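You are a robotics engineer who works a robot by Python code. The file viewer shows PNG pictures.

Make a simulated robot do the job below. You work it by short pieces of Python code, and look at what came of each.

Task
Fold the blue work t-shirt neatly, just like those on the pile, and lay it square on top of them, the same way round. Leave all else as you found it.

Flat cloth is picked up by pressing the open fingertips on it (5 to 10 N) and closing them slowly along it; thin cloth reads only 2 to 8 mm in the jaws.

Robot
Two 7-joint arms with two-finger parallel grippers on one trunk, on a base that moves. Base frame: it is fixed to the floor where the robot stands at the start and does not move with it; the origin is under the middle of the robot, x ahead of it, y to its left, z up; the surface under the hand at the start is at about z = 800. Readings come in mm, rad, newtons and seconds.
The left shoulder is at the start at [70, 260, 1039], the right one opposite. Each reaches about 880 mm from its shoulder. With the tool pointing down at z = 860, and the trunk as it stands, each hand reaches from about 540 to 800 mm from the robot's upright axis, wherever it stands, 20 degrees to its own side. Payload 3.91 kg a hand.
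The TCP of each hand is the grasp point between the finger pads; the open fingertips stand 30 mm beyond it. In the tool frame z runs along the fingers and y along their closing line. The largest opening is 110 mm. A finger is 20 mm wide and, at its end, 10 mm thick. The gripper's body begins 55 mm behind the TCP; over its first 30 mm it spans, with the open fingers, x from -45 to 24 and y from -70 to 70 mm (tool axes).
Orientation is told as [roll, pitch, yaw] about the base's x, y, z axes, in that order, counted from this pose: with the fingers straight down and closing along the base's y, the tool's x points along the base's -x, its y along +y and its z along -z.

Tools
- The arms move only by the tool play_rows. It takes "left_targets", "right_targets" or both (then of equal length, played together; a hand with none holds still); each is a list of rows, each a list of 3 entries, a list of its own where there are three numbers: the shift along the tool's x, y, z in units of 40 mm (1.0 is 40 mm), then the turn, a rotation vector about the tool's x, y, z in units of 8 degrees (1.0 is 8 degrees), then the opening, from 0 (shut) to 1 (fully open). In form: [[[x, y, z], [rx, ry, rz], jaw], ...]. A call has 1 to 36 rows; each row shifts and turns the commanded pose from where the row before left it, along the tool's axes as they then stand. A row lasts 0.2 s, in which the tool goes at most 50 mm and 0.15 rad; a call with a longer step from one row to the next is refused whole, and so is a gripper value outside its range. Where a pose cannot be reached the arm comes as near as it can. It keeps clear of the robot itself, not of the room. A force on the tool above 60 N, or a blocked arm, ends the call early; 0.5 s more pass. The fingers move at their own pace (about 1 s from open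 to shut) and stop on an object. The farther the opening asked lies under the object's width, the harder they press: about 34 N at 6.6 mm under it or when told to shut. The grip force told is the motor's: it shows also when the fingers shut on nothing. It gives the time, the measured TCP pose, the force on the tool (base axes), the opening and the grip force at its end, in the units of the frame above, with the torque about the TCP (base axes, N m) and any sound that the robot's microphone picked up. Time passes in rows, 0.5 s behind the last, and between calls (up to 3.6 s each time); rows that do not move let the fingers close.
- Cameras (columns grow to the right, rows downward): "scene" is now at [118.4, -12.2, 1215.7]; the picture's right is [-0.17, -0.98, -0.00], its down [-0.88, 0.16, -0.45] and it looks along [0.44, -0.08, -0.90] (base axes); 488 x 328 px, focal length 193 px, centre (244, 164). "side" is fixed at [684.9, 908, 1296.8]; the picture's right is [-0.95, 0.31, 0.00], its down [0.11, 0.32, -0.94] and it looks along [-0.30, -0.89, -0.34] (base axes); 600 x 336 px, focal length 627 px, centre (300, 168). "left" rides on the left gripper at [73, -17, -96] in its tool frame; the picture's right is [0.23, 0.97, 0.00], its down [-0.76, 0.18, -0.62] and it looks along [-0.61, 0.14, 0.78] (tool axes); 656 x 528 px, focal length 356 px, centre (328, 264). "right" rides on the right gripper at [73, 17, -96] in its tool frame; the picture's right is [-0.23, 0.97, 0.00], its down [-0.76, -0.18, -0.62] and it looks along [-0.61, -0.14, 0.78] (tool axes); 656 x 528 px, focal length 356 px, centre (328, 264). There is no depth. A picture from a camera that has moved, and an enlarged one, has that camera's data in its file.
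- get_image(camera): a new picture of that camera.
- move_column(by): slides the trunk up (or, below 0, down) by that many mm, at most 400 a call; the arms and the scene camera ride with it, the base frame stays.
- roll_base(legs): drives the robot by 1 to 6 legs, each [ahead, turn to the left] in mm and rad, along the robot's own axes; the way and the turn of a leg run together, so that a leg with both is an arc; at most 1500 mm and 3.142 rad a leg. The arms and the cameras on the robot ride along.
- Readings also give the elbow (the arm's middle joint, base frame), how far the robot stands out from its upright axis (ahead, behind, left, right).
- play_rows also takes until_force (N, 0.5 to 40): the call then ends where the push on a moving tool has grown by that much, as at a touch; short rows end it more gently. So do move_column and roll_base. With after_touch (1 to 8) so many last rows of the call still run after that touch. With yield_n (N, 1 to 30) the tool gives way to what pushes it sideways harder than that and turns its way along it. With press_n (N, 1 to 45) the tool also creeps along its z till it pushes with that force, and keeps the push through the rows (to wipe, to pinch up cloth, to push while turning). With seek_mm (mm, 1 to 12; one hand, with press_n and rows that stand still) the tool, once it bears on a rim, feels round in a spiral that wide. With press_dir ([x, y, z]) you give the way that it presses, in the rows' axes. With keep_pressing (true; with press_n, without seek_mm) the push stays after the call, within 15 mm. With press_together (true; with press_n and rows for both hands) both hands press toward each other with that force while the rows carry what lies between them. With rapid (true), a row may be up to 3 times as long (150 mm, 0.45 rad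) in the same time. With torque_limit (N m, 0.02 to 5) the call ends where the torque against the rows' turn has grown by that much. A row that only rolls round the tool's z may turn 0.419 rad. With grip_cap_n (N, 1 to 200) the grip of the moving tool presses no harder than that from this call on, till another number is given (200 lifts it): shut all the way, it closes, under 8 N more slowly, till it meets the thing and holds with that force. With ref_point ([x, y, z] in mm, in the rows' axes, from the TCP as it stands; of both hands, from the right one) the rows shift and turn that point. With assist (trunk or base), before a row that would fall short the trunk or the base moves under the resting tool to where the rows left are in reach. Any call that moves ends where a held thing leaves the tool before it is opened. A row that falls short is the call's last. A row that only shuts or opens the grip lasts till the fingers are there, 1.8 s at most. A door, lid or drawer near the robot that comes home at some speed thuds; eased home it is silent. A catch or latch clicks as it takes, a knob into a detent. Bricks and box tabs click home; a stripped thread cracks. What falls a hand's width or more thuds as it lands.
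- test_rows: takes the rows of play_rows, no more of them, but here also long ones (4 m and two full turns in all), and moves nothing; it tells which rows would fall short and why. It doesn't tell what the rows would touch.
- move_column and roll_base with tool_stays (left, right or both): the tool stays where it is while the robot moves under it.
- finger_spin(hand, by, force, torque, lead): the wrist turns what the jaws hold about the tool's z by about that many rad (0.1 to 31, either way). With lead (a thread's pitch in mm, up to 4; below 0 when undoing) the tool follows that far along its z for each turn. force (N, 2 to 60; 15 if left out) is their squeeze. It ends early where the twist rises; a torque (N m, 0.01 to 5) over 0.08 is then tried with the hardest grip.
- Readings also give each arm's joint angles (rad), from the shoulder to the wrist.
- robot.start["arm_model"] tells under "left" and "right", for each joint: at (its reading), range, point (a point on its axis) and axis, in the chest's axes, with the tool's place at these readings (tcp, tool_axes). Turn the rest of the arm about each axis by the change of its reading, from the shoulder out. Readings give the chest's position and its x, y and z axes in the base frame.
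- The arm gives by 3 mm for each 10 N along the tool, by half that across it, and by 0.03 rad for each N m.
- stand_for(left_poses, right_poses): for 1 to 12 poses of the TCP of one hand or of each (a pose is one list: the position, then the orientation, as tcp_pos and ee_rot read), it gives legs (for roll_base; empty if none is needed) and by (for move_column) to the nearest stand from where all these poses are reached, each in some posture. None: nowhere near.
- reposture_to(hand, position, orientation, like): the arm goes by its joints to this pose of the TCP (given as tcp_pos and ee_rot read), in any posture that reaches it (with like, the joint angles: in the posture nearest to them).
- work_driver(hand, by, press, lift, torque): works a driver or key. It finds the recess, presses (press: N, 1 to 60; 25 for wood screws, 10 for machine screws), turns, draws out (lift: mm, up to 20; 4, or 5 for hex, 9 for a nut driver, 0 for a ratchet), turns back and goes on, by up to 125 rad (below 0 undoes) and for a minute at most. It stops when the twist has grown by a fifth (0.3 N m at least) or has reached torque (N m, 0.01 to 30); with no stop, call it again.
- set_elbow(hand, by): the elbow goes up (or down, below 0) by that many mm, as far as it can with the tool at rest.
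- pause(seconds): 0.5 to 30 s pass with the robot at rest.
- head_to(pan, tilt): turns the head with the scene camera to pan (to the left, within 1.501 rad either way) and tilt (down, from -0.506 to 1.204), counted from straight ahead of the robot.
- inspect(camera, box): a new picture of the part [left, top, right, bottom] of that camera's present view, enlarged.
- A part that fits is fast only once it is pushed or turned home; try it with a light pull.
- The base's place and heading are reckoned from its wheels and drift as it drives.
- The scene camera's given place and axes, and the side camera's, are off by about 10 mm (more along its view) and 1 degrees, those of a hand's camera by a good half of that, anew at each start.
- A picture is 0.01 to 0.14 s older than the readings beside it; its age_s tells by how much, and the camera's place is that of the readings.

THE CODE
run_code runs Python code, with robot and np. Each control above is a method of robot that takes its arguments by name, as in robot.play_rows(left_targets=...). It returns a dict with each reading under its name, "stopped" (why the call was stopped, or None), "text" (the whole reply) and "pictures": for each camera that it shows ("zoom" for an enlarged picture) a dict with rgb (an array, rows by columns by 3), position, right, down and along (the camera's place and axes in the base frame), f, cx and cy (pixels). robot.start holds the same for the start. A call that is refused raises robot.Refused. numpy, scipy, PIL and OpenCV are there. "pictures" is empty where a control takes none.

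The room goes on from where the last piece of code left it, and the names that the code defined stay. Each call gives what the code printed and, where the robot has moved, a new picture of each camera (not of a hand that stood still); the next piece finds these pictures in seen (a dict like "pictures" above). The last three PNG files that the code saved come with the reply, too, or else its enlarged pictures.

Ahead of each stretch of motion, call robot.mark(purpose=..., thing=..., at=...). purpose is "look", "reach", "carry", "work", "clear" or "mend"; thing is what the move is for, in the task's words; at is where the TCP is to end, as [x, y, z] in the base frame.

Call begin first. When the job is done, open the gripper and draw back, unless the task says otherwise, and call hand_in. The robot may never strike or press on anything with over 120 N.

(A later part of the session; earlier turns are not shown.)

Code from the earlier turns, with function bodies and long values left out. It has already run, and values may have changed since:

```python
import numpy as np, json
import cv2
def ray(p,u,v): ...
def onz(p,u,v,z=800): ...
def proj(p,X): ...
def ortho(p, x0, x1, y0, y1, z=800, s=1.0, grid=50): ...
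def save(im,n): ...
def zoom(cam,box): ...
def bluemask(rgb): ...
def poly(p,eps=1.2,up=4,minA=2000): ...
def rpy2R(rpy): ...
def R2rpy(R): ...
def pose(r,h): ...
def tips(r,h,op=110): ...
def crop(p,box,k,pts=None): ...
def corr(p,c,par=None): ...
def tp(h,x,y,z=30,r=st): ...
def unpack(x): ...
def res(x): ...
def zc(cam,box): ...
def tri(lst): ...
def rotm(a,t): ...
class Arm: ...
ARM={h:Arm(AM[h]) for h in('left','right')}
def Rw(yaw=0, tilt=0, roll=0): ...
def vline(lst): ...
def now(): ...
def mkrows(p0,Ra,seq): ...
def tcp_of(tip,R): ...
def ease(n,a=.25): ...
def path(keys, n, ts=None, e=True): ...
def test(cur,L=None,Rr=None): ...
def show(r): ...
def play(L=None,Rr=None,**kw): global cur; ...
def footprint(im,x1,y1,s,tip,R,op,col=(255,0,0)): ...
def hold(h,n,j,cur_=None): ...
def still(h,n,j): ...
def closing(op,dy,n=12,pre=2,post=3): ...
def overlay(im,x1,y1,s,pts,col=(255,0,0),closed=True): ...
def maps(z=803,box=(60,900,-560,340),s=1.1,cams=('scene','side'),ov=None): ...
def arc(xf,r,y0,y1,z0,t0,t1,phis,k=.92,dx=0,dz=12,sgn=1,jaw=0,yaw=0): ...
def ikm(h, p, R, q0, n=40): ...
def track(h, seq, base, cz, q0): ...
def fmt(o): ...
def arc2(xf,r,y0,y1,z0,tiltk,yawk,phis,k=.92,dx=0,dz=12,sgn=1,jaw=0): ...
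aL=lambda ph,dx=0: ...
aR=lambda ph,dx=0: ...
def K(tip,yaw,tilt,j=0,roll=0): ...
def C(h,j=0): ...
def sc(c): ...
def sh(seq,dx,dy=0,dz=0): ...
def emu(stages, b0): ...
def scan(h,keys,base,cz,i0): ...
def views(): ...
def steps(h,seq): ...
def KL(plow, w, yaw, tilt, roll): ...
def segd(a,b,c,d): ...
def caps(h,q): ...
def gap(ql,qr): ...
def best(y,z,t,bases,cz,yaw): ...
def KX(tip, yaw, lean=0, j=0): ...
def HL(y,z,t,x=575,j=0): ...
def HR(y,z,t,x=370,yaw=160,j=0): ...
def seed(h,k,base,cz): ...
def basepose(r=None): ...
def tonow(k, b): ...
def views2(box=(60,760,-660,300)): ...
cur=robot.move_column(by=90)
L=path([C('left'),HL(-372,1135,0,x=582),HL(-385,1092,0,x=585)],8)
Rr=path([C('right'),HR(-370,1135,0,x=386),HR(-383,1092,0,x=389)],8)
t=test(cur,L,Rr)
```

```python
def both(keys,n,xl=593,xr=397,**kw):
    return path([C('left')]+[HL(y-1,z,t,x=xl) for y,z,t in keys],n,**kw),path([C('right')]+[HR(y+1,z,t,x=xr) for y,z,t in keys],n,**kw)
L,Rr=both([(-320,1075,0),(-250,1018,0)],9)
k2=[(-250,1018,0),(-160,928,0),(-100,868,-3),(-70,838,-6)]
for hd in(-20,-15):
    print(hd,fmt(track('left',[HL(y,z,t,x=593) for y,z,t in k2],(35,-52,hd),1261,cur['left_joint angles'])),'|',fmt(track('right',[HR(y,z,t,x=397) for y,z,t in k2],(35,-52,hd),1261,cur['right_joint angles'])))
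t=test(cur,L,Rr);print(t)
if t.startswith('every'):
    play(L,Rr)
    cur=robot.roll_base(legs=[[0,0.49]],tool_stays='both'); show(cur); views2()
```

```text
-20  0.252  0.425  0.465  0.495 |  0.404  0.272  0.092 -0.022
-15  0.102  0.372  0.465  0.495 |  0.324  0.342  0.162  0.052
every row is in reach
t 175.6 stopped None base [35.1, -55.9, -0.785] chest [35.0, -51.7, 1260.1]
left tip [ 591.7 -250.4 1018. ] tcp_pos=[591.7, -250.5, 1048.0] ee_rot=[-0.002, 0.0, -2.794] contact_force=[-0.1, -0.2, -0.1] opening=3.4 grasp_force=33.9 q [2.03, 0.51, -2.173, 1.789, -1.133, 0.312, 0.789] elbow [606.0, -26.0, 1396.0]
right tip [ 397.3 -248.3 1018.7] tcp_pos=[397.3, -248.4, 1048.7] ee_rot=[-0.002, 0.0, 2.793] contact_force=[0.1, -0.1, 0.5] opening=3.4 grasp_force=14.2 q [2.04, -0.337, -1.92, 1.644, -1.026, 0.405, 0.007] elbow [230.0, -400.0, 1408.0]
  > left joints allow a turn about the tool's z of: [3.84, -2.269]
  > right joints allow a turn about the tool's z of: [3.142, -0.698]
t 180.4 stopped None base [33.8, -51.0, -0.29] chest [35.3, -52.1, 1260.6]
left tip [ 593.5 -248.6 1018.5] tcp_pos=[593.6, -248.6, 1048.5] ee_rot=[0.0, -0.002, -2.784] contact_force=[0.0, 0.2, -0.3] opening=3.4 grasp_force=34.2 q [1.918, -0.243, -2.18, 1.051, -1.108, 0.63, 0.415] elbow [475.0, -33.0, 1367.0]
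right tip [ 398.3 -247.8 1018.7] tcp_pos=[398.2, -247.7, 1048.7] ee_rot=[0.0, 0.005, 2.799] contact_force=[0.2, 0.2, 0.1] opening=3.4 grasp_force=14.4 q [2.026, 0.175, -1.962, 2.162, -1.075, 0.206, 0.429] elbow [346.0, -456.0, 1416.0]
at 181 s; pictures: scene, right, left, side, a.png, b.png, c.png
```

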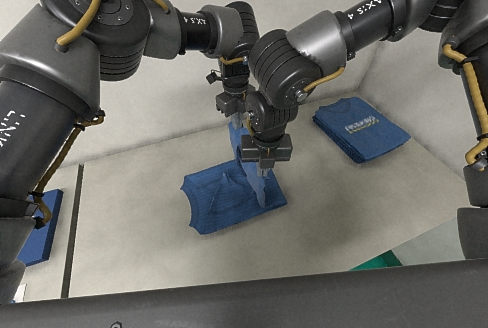

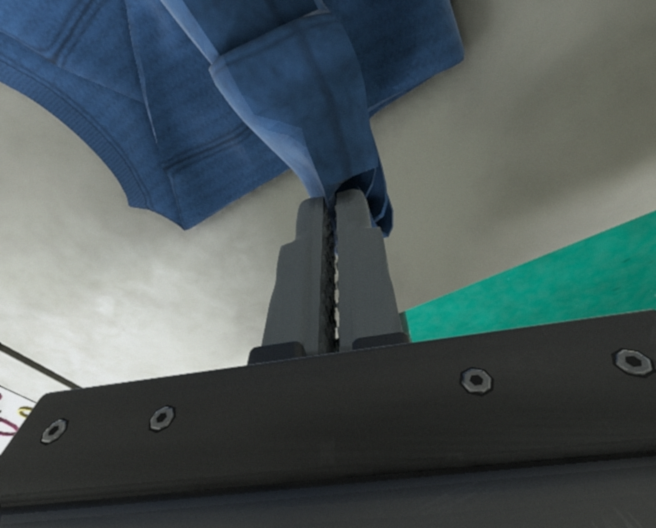

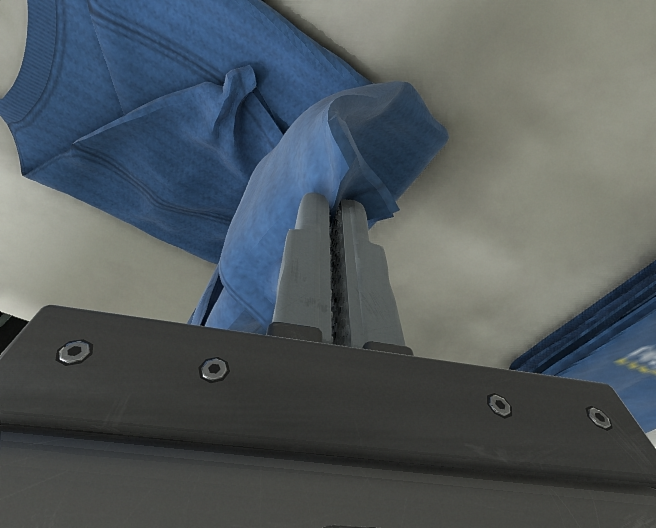

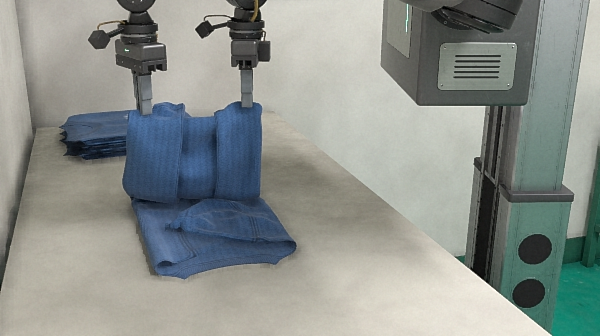

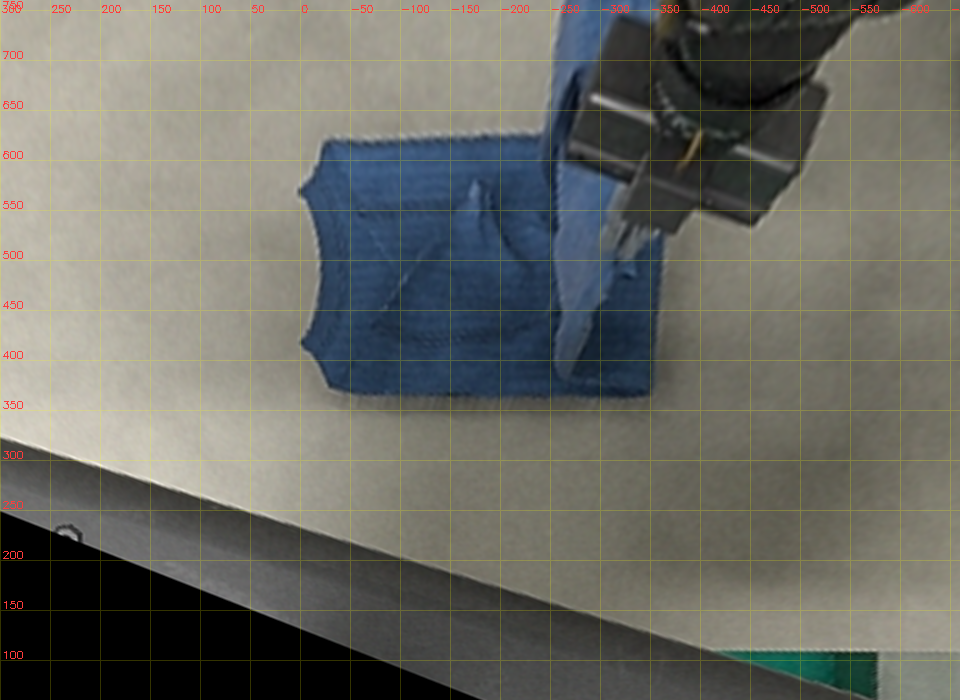

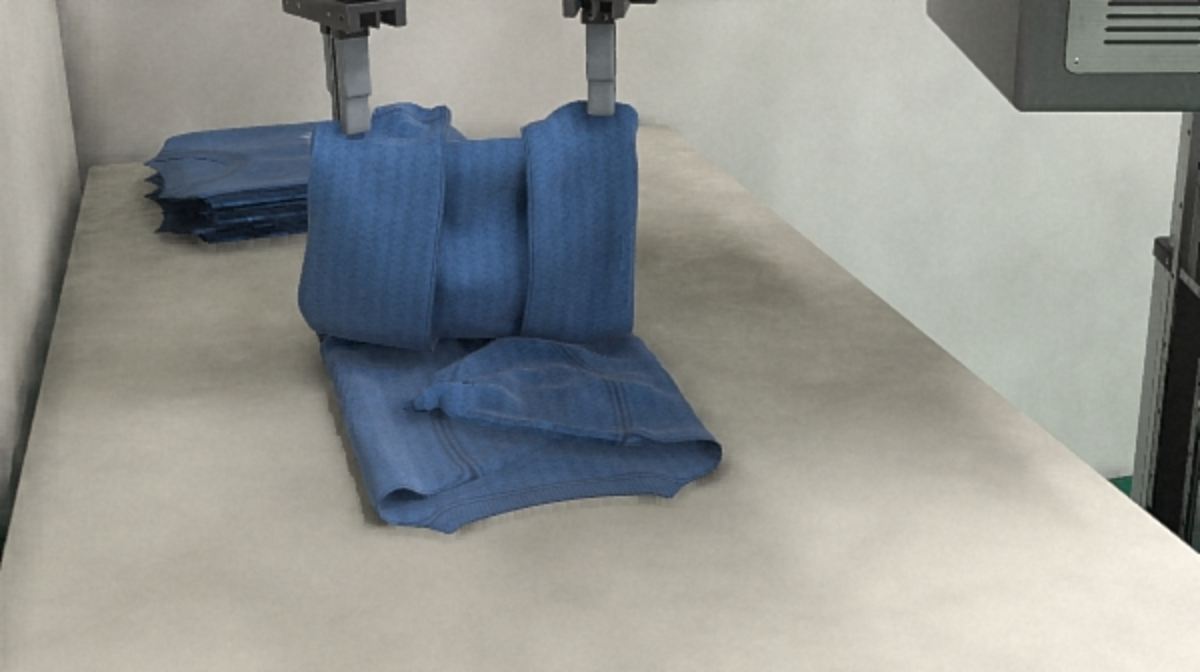

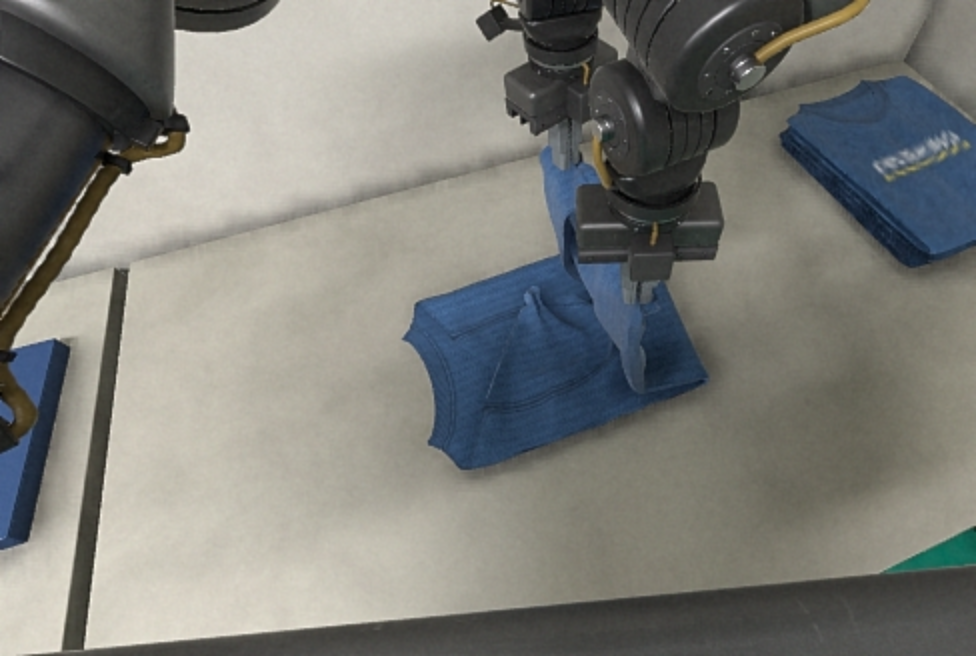

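```python
L,Rr=both([(-165,940,0),(-95,868,-3)],10,xl=589,xr=393)
t=test(cur,L+[HL(-68,838,-6,x=589)],Rr+[HR(-66,838,-6,x=393)]);print(t)
if t.startswith('every'): play(L,Rr); views2()
```

```text
every row is in reach
t 183.2 stopped None base [33.8, -51.0, -0.291] chest [35.1, -51.8, 1259.1]
left tip [588.7 -95.9 867.8] tcp_pos=[588.8, -94.4, 897.8] ee_rot=[0.045, -0.019, -2.796] contact_force=[-0.1, -0.4, -0.3] opening=3.4 grasp_force=34.5 q [1.712, 0.187, -2.218, 1.573, -0.899, 0.136, 0.457] elbow [550.0, 113.0, 1294.0]
right tip [392.5 -94.  867.8] tcp_pos=[392.5, -92.5, 897.8] ee_rot=[0.045, 0.018, 2.794] contact_force=[0.4, 0.0, 0.2] opening=3.4 grasp_force=13.8 q [1.658, -0.314, -2.033, 1.773, -1.122, -0.003, 0.55] elbow [405.0, -285.0, 1276.0]
  > left joints allow a turn about the tool's z of: [3.491, -2.793]
  > right joints allow a turn about the tool's z of: [2.443, -3.491]
at 184 s; pictures: scene, right, left, side, a.png, b.png, c.png
```

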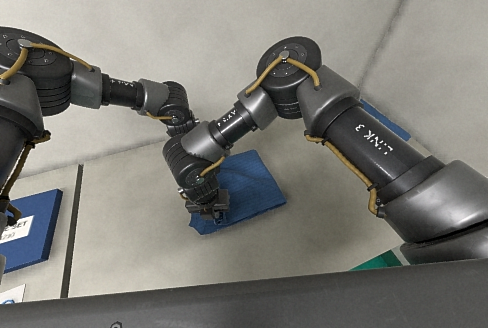

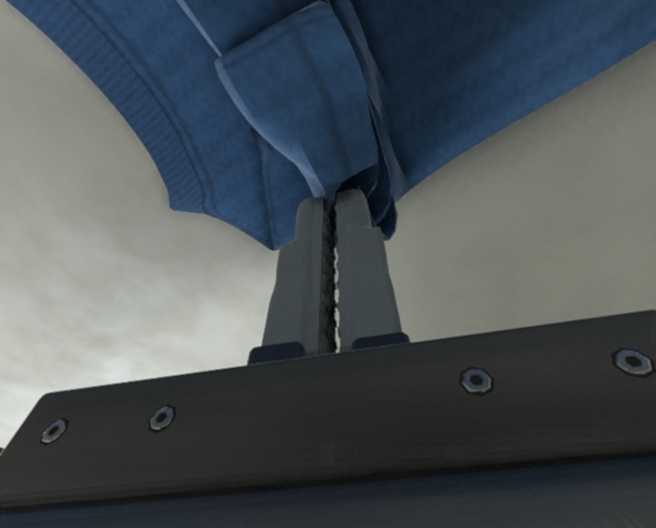

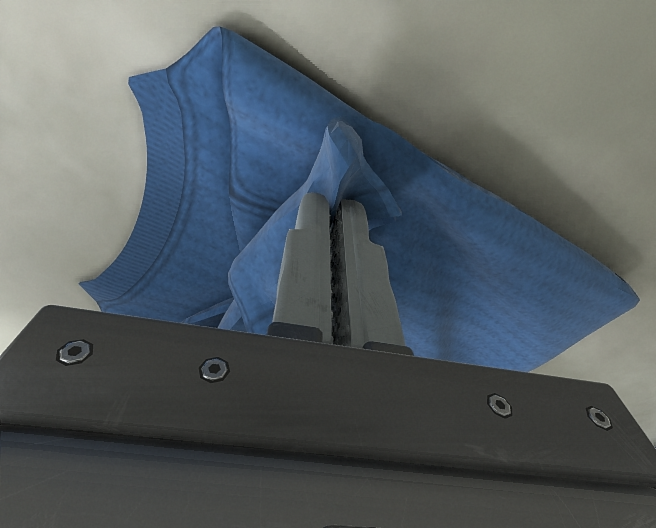

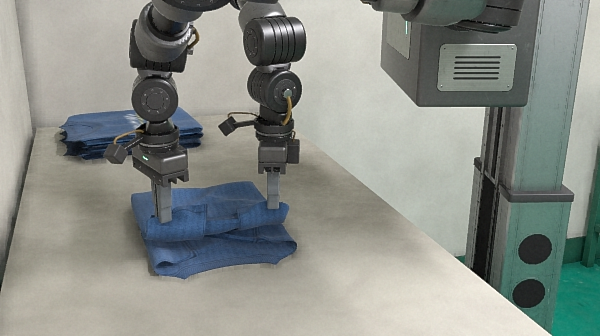

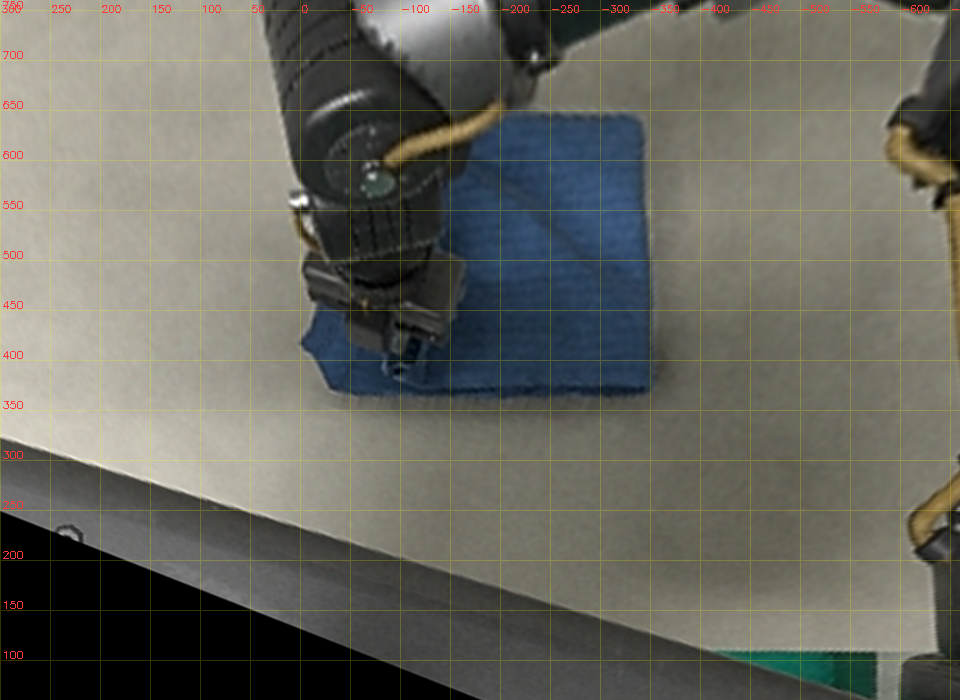

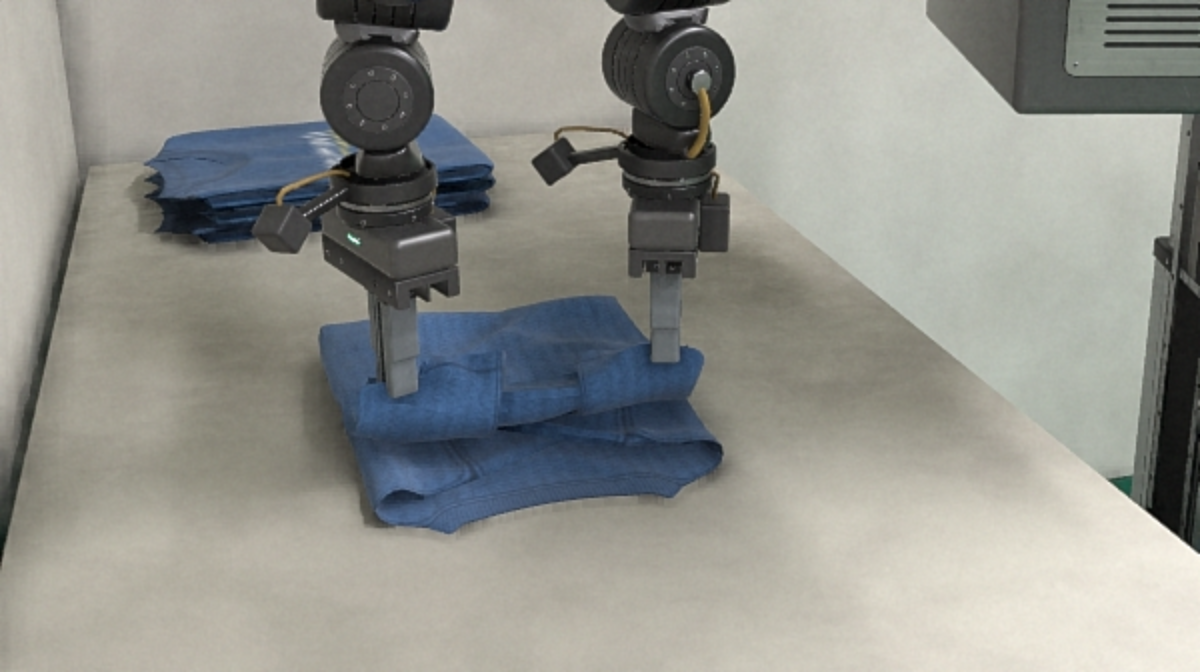

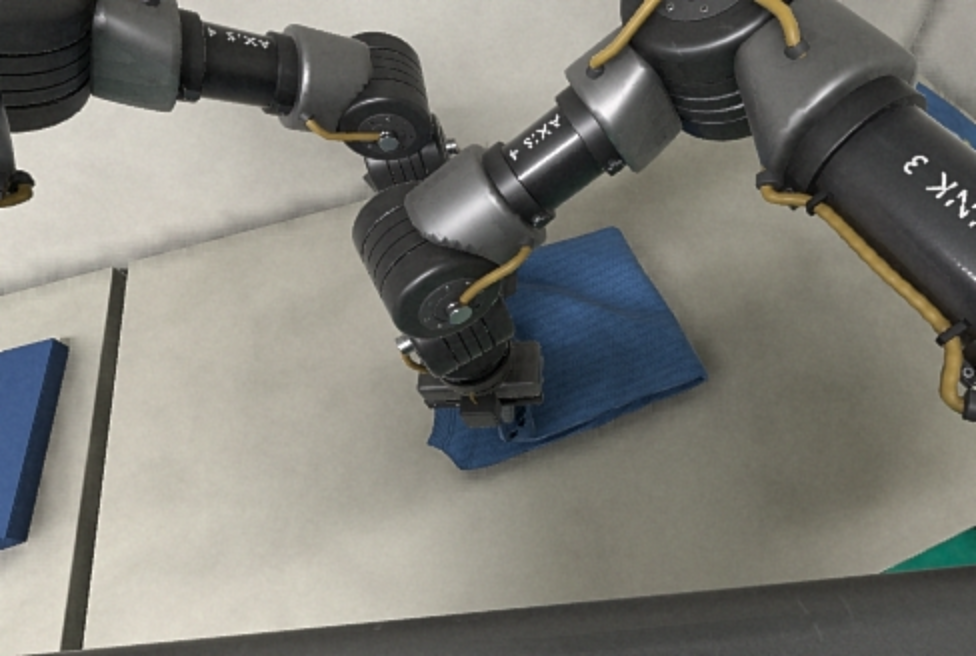

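```python
views2()
save(np.hstack([sc('left')['rgb'],sc('right')['rgb']]),'c.png')
```

```text
at 184 s; pictures: a.png, b.png, c.png
```

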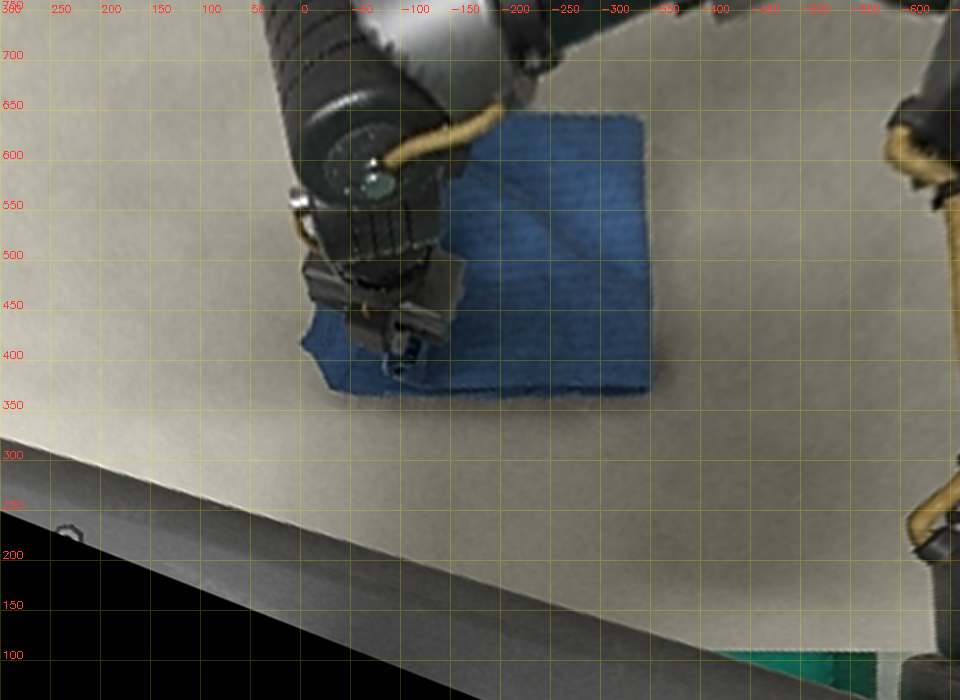

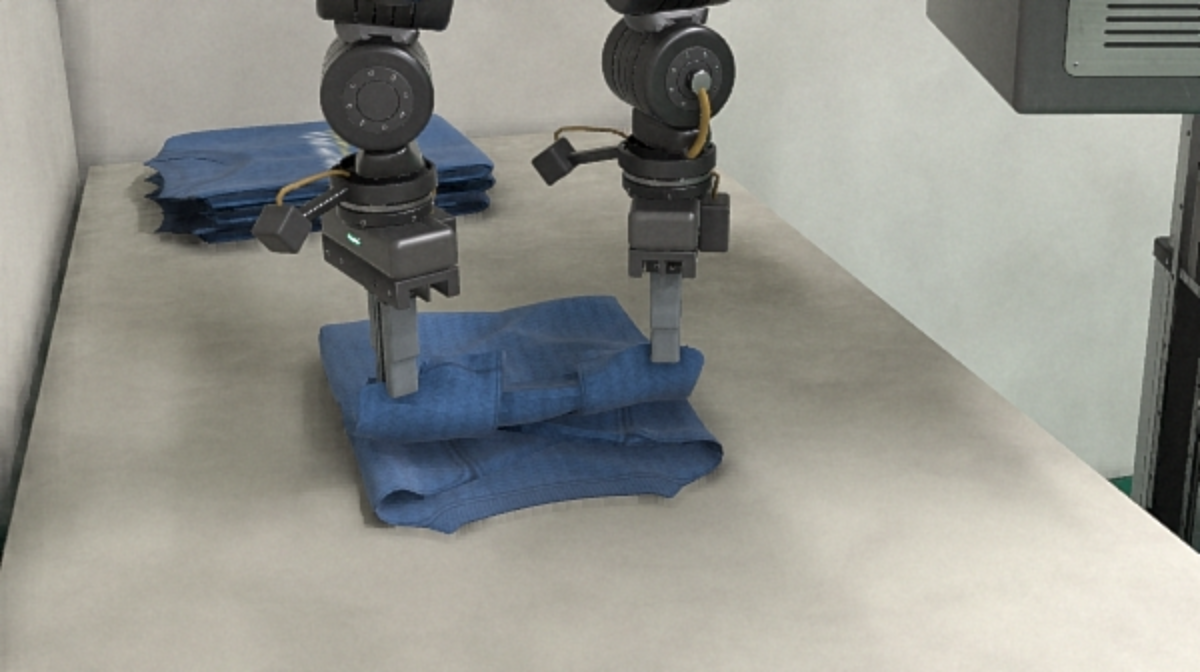

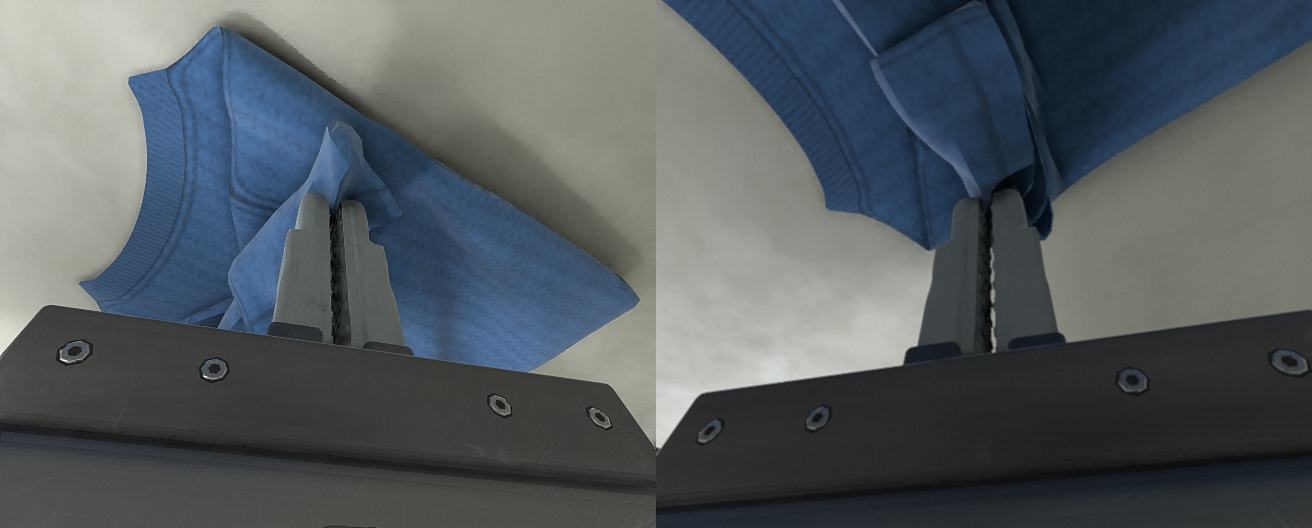

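```python
save(cv2.resize(zoom('side',[150,160,290,240])['rgb'],(1260,720)),'a.png')
save(np.hstack([cv2.resize(zoom('left',[180,60,480,330])['rgb'],(700,630)),cv2.resize(zoom('right',[180,0,480,270])['rgb'],(700,630))]),'b.png')
p=sc('scene'); uv=proj(p,np.array([[330,30,800],[330,-380,800],[660,30,860],[660,-380,860]])); print(uv)
save(cv2.resize(zoom('scene',[int(uv[:,0].min()),int(uv[:,1].min()),int(uv[:,0].max()),int(uv[:,1].max())])['rgb'],(1100,740)),'c.png')
```

```text
[[185.72218115 255.36330704]
 [299.13212372 209.91610484]
 [164.44919953 164.80215885]
 [262.12333716 136.08904061]]
at 184 s; pictures: a.png, b.png, c.png
```

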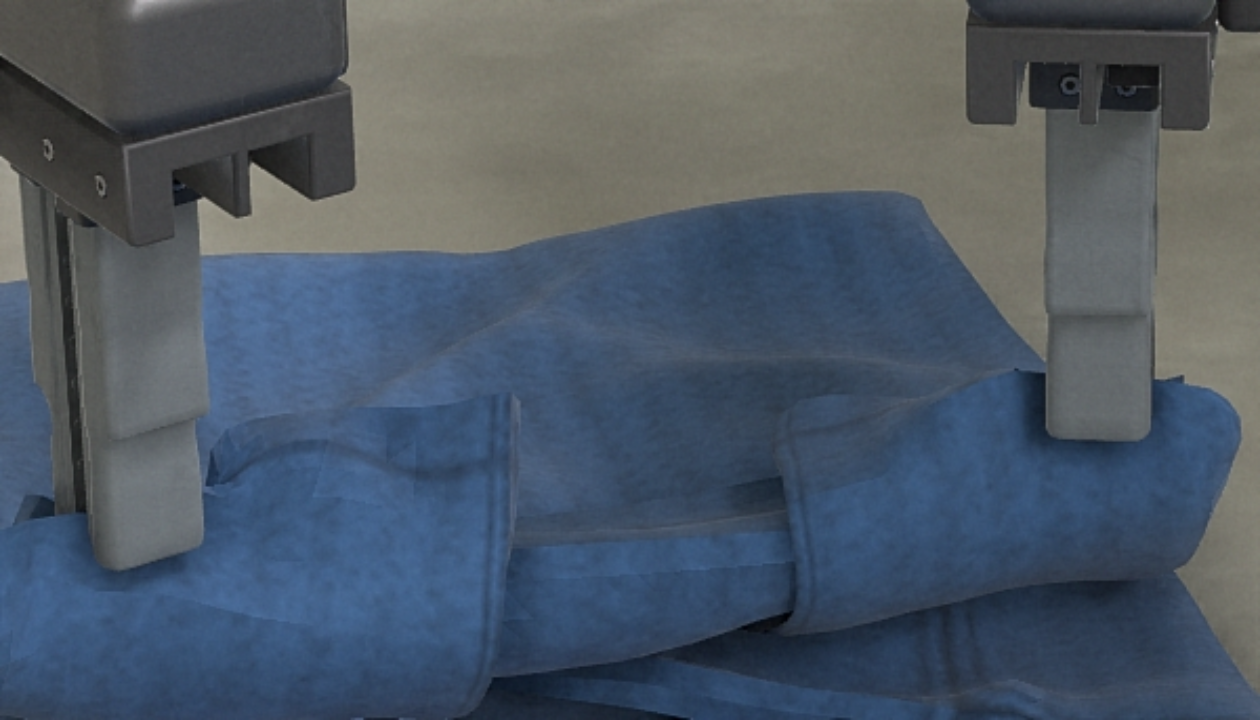

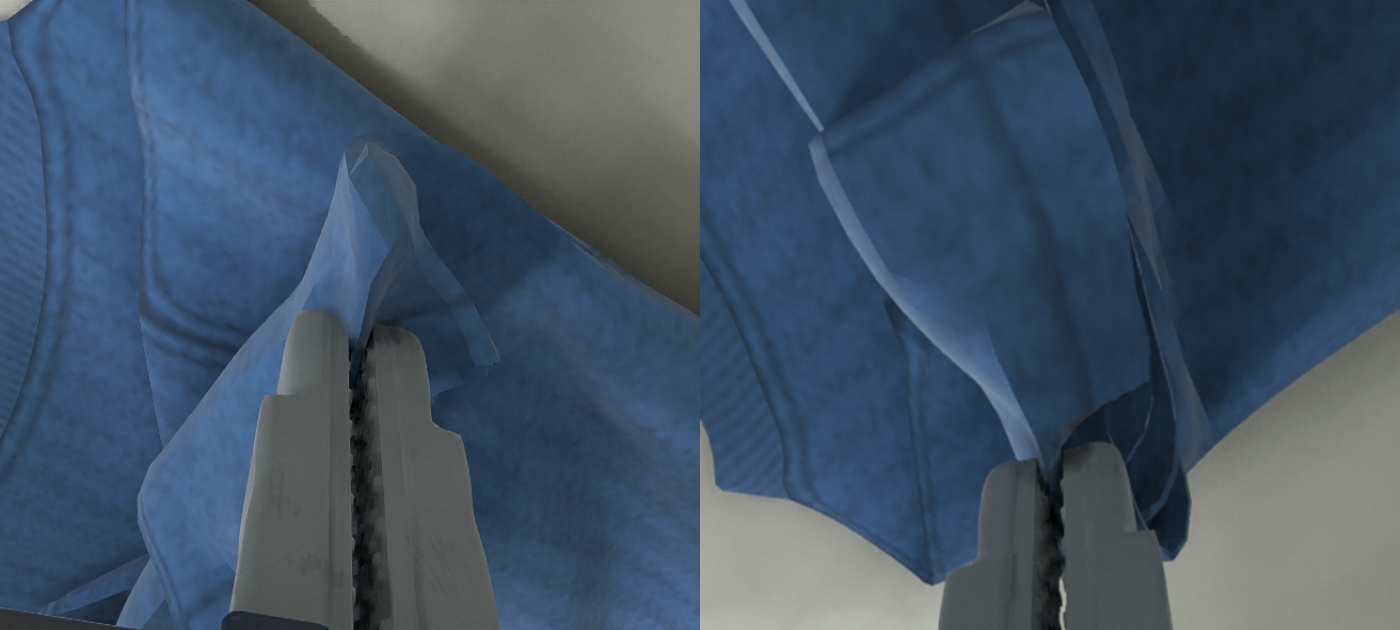

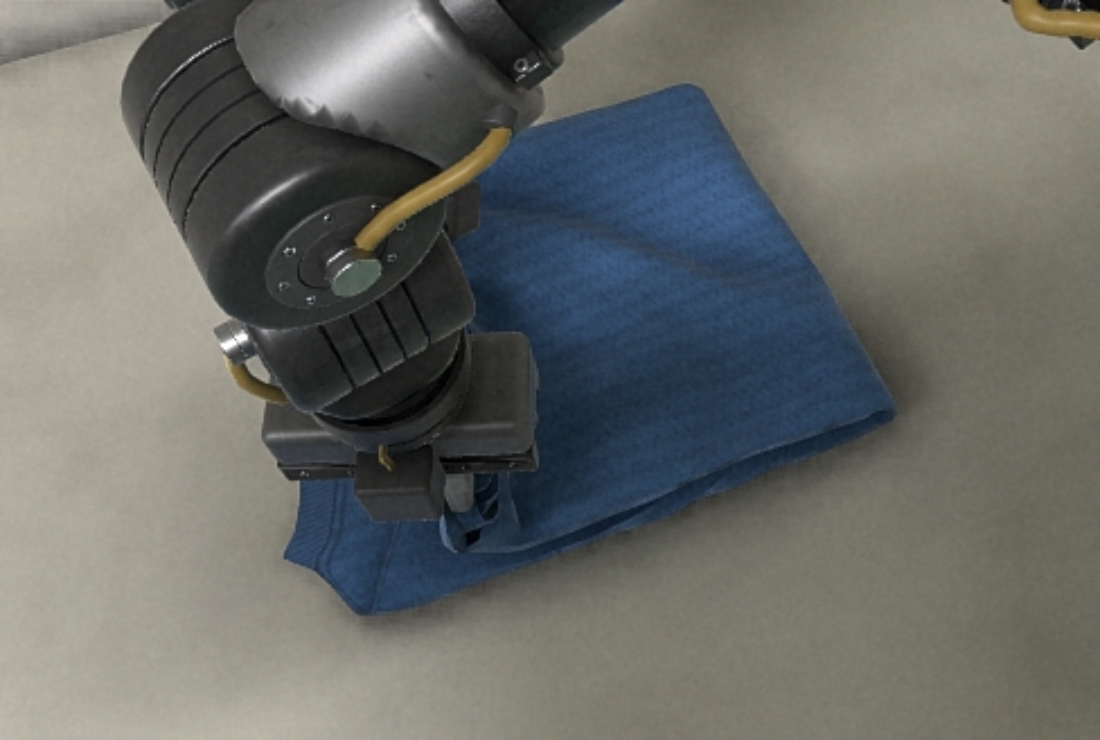

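```python
bases=[(35,-52,-16.6),(35,-52,-5),(35,-52,5),(35,-20,-10),(35,20,-15),(35,50,-20),(35,50,-10),(0,70,-15),(-40,100,-20)]
print(bases)
for cz in (1260,1180,1100):
  for t in (-6,-20,-35,-50,-65):
    print(cz,t,best(-68,838,t,bases,cz,160))
```

```text
[(35, -52, -16.6), (35, -52, -5), (35, -52, 5), (35, -20, -10), (35, 20, -15), (35, 50, -20), (35, 50, -10), (0, 70, -15), (-40, 100, -20)]
1260 -6 0.02/  70  0.16/  70  0.23/  51  0.17/  70  0.19/  70  0.20/  70  0.31/  70  0.30/  69  0.28/  57  
1260 -20      -          -     0.11/  70       -          -          -     0.11/  70  0.10/  70  0.09/  70  
1260 -35      -          -          -          -          -          -          -          -          -     
1260 -50      -          -          -          -          -          -          -          -          -     
1260 -65      -          -          -          -          -          -          -          -          -     
1180 -6 0.03/  70  0.17/  70  0.25/  56  0.18/  70  0.20/  70  0.21/  70  0.32/  70  0.31/  70  0.30/  67  
1180 -20      -          -     0.13/  70       -     0.01/  70  0.01/  70  0.13/  70  0.12/  70  0.10/  70  
1180 -35      -          -          -          -          -          -          -          -          -     
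1180 -50      -          -          -          -          -          -          -          -          -     
1180 -65      -          -          -          -          -          -          -          -          -     
1100 -6 0.05/  70  0.21/  70  0.26/  64  0.21/  70  0.24/  70  0.24/  70  0.28/  70  0.34/  70  0.32/  68  
1100 -20      -     0.03/  70  0.16/  70  0.03/  70  0.05/  70  0.05/  70  0.17/  70  0.15/  70  0.12/  70  
1100 -35      -          -          -          -          -          -          -          -          -     
1100 -50      -          -          -          -          -          -          -          -          -     
1100 -65      -          -          -          -          -          -          -          -          -
at 184 s; pictures: none, as the robot has not moved
```

```python
print(ARM['left'].rng.round(2).T, ARM['right'].rng.round(2).T)
import itertools,time
t0=time.time()
res=[]
for bx,by,hd in itertools.product((35,-60,-150),(-52,40,130),(-30,-10,10,30)):
    if np.hypot(bx-165,by-335)<312: continue
    b=(bx,by,hd); row=[]
    for h,k in (('left',lambda t:HL(-68,845,t,x=589)),('right',lambda t:HR(-66,845,t,x=393))):
        q=seed(h,k(-3),b,1200)
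        o=track(h,[k(t) for t in (-3,-15,-25,-35,-45,-55,-65)],b,1200,q)
        ok=[t for t,(m,j,_) in zip((-3,-15,-25,-35,-45,-55,-65),o) if m>0.01]
        row.append(min(ok) if ok else None)
    print(b,row)
print(time.time()-t0)
```

```text
[[-1.15 -0.4  -2.57  0.03 -1.47 -2.01 -3.  ]
 [ 2.97  2.57  2.57  2.51  1.47  2.01  3.  ]] [[-1.15 -0.4  -2.57  0.03 -1.47 -2.01 -3.  ]
 [ 2.97  2.57  2.57  2.51  1.47  2.01  3.  ]]
(35, -52, -30) [-65, None]
(35, -52, -10) [-65, -3]
(35, -52, 10) [-65, -35]
(35, -52, 30) [None, -55]
(35, 40, -30) [-65, -3]
(35, 40, -10) [-65, -25]
(35, 40, 10) [-65, -45]
(35, 40, 30) [None, -65]
(-60, -52, -30) [-65, None]
(-60, -52, -10) [-65, -3]
(-60, -52, 10) [-65, -35]
(-60, -52, 30) [None, -55]
(-60, 40, -30) [-65, None]
(-60, 40, -10) [-65, -25]
(-60, 40, 10) [None, -45]
(-60, 40, 30) [None, -55]
(-150, -52, -30) [-65, None]
(-150, -52, -10) [-65, -3]
(-150, -52, 10) [None, -25]
(-150, -52, 30) [None, -45]
(-150, 40, -30) [-65, None]
(-150, 40, -10) [-55, -15]
(-150, 40, 10) [None, -35]
(-150, 40, 30) [None, -45]
(-150, 130, -30) [-65, None]
(-150, 130, -10) [None, -25]
(-150, 130, 10) [None, -45]
(-150, 130, 30) [None, -45]
6.024775981903076
at 184 s; pictures: none, as the robot has not moved
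```

```python
ps=sc('side');pr=sc('right');pl=sc('left');pc=sc('scene')
S=lambda u,v:(ps,150+u/9,160+v/9)
print('near flap hem corner',tri([S(800,400),(pr,326,2)]))
print('near flap bulge',tri([S(782,470),(pr,229,62)]))
# near side profile seen by the scene camera, projected on the plane x=372
def prof(p,x,y0,y1,z0,z1,s=4):
    ys=y1-(np.arange(int((y1-y0)*s))+.5)/s; zs=z1-(np.arange(int((z1-z0)*s))+.5)/s
    X=np.stack(np.broadcast_arrays(x,ys[None,:],zs[:,None]),-1).astype(float)
    uv=proj(p,X).astype(np.float32)
    im=cv2.remap(np.ascontiguousarray(p['rgb']),uv[...,0]-.5,uv[...,1]-.5,cv2.INTER_CUBIC)
    for y in range(int(np.ceil(y0/20))*20,y1,20):
        cv2.line(im,(int((y1-y)*s),0),(int((y1-y)*s),10),(255,255,0),1); cv2.putText(im,str(y),(int((y1-y)*s)-12,22),0,.35,(255,60,60),1)
    for z in range(int(np.ceil(z0/20))*20,z1,20):
        cv2.line(im,(0,int((z1-z)*s)),(10,int((z1-z)*s)),(255,255,0),1); cv2.putText(im,str(z),(12,int((z1-z)*s)+4),0,.35,(255,60,60),1)
    return im
uv=proj(pc,np.array([[365,20,790],[365,-370,790],[365,20,900],[365,-370,900]]))
z1=zc('scene',[int(uv[:,0].min())-2,int(uv[:,1].min())-2,int(uv[:,0].max())+2,int(uv[:,1].max())+2])
save(np.clip(prof(z1,366,-370,20,780,900,s=3.4)*1.5,0,255).astype(np.uint8),'a.png')
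save(np.hstack([ortho(pl,480,700,-380,40,z=812,s=1.6),ortho(pr,340,560,-380,40,z=812,s=1.6)]),'b.png')
z2=zoom('side',[95,100,215,170]); save(cv2.resize(z2['rgb'],(1200,700)),'c.png')
```

```text
near flap hem corner (array([ 450.1, -127.1,  865.8]), [array([-0.8,  0. ]), array([1.7, 5.6])])
near flap bulge (array([457.6, -94.5, 864.9]), [array([ 1.4, -0.1]), array([-4.1, -8.4])])
at 184 s; pictures: a.png, b.png, c.png
```

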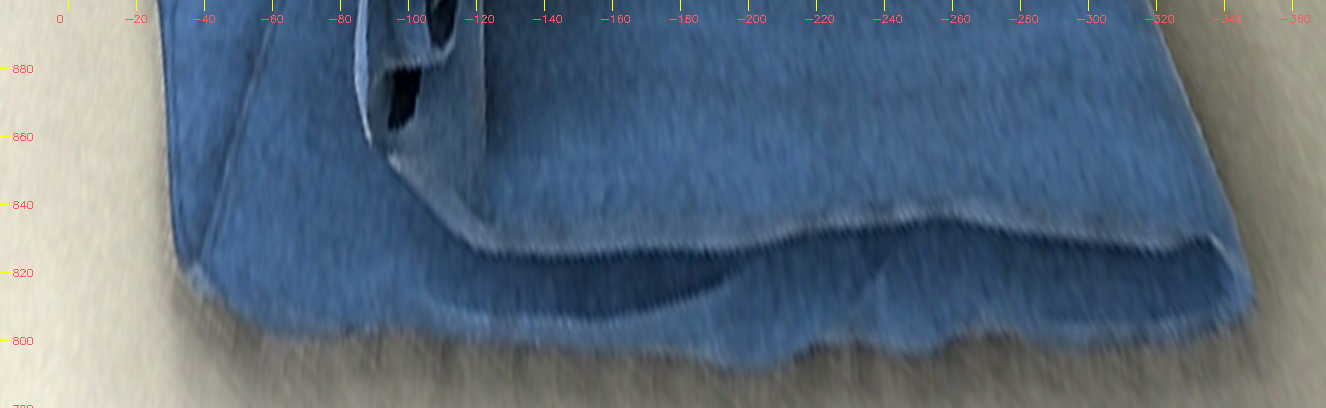

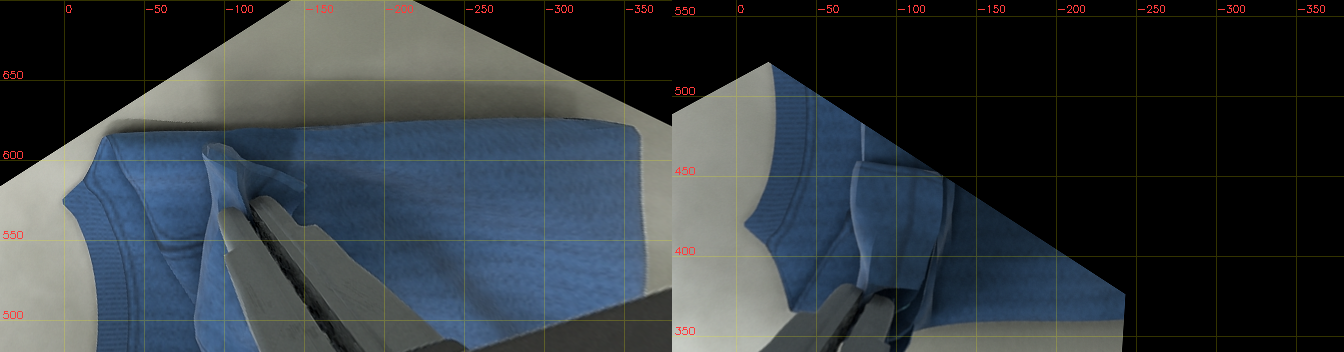

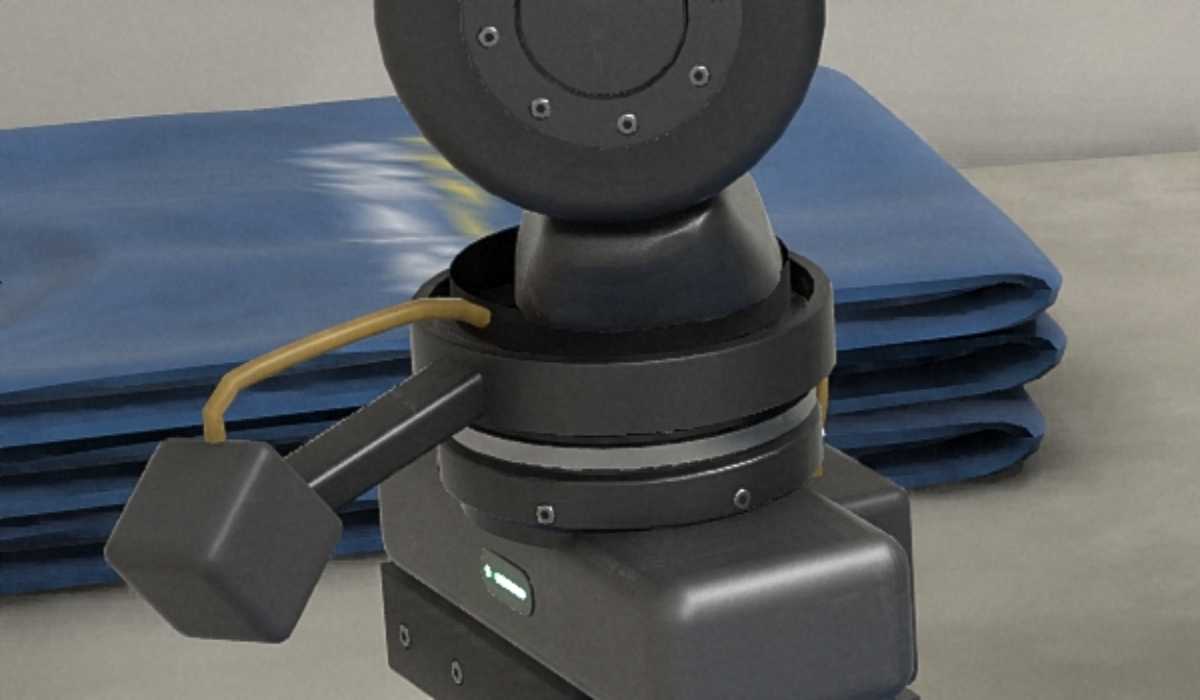

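```python
robot.mark(purpose='work',thing='blue work t-shirt (fold hem up to the shoulders)',at=[490,-66,872])
def seqs(H,x,dy):
    ks=[(-90,864,-4,0),(-80,856,-5,0),(-72,848,-6,0),(-68,842,-6,0),(-66,842,-5,25),(-65,843,-3,50),(-65,845,0,75),(-66,846,3,95),(-66,846,5,100)]
    return [H(y+dy,z,t,x=x,j=j) for y,z,t,j in ks]
L=seqs(HL,589,-1);Rr=seqs(HR,393,1)
print(steps('left',L),steps('right',Rr)); tx=test(cur,L,Rr); print(tx)
if tx.startswith('every'):
    play(L,Rr)
    save(cv2.resize(zoom('side',[150,160,290,240])['rgb'],(1260,720)),'a.png')
    p=sc('scene'); uv=proj(p,np.array([[330,30,800],[330,-380,800],[660,30,860],[660,-380,860]]))
    save(cv2.resize(zoom('scene',[int(uv[:,0].min()),int(uv[:,1].min()),int(uv[:,0].max()),int(uv[:,1].max())])['rgb'],(1100,740)),'c.png')
```

```text
[13.243  0.052] [13.243  0.052]
every row is in reach
t 185.9 stopped None base [33.8, -51.0, -0.291] chest [35.4, -51.7, 1260.5]
left tip [589.5 -67.1 847. ] tcp_pos=[589.4, -69.6, 876.9] ee_rot=[-0.077, 0.03, -2.794] contact_force=[0.4, -0.3, -0.1] opening=100.1 grasp_force=0.1 q [1.667, 0.148, -2.238, 1.517, -1.005, 0.134, 0.438] elbow [548.0, 98.0, 1278.0]
right tip [393.3 -65.  846. ] tcp_pos=[393.3, -67.5, 875.9] ee_rot=[-0.077, -0.028, 2.787] contact_force=[0.4, 0.4, 0.5] opening=99.8 grasp_force=0.0 q [1.503, -0.251, -1.95, 1.728, -1.14, -0.129, 0.45] elbow [405.0, -308.0, 1225.0]
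  > left joints allow a turn about the tool's z of: [3.491, -2.618]
  > right joints allow a turn about the tool's z of: [2.618, -3.491]
at 186 s; pictures: scene, right, left, side, a.png, c.png
```

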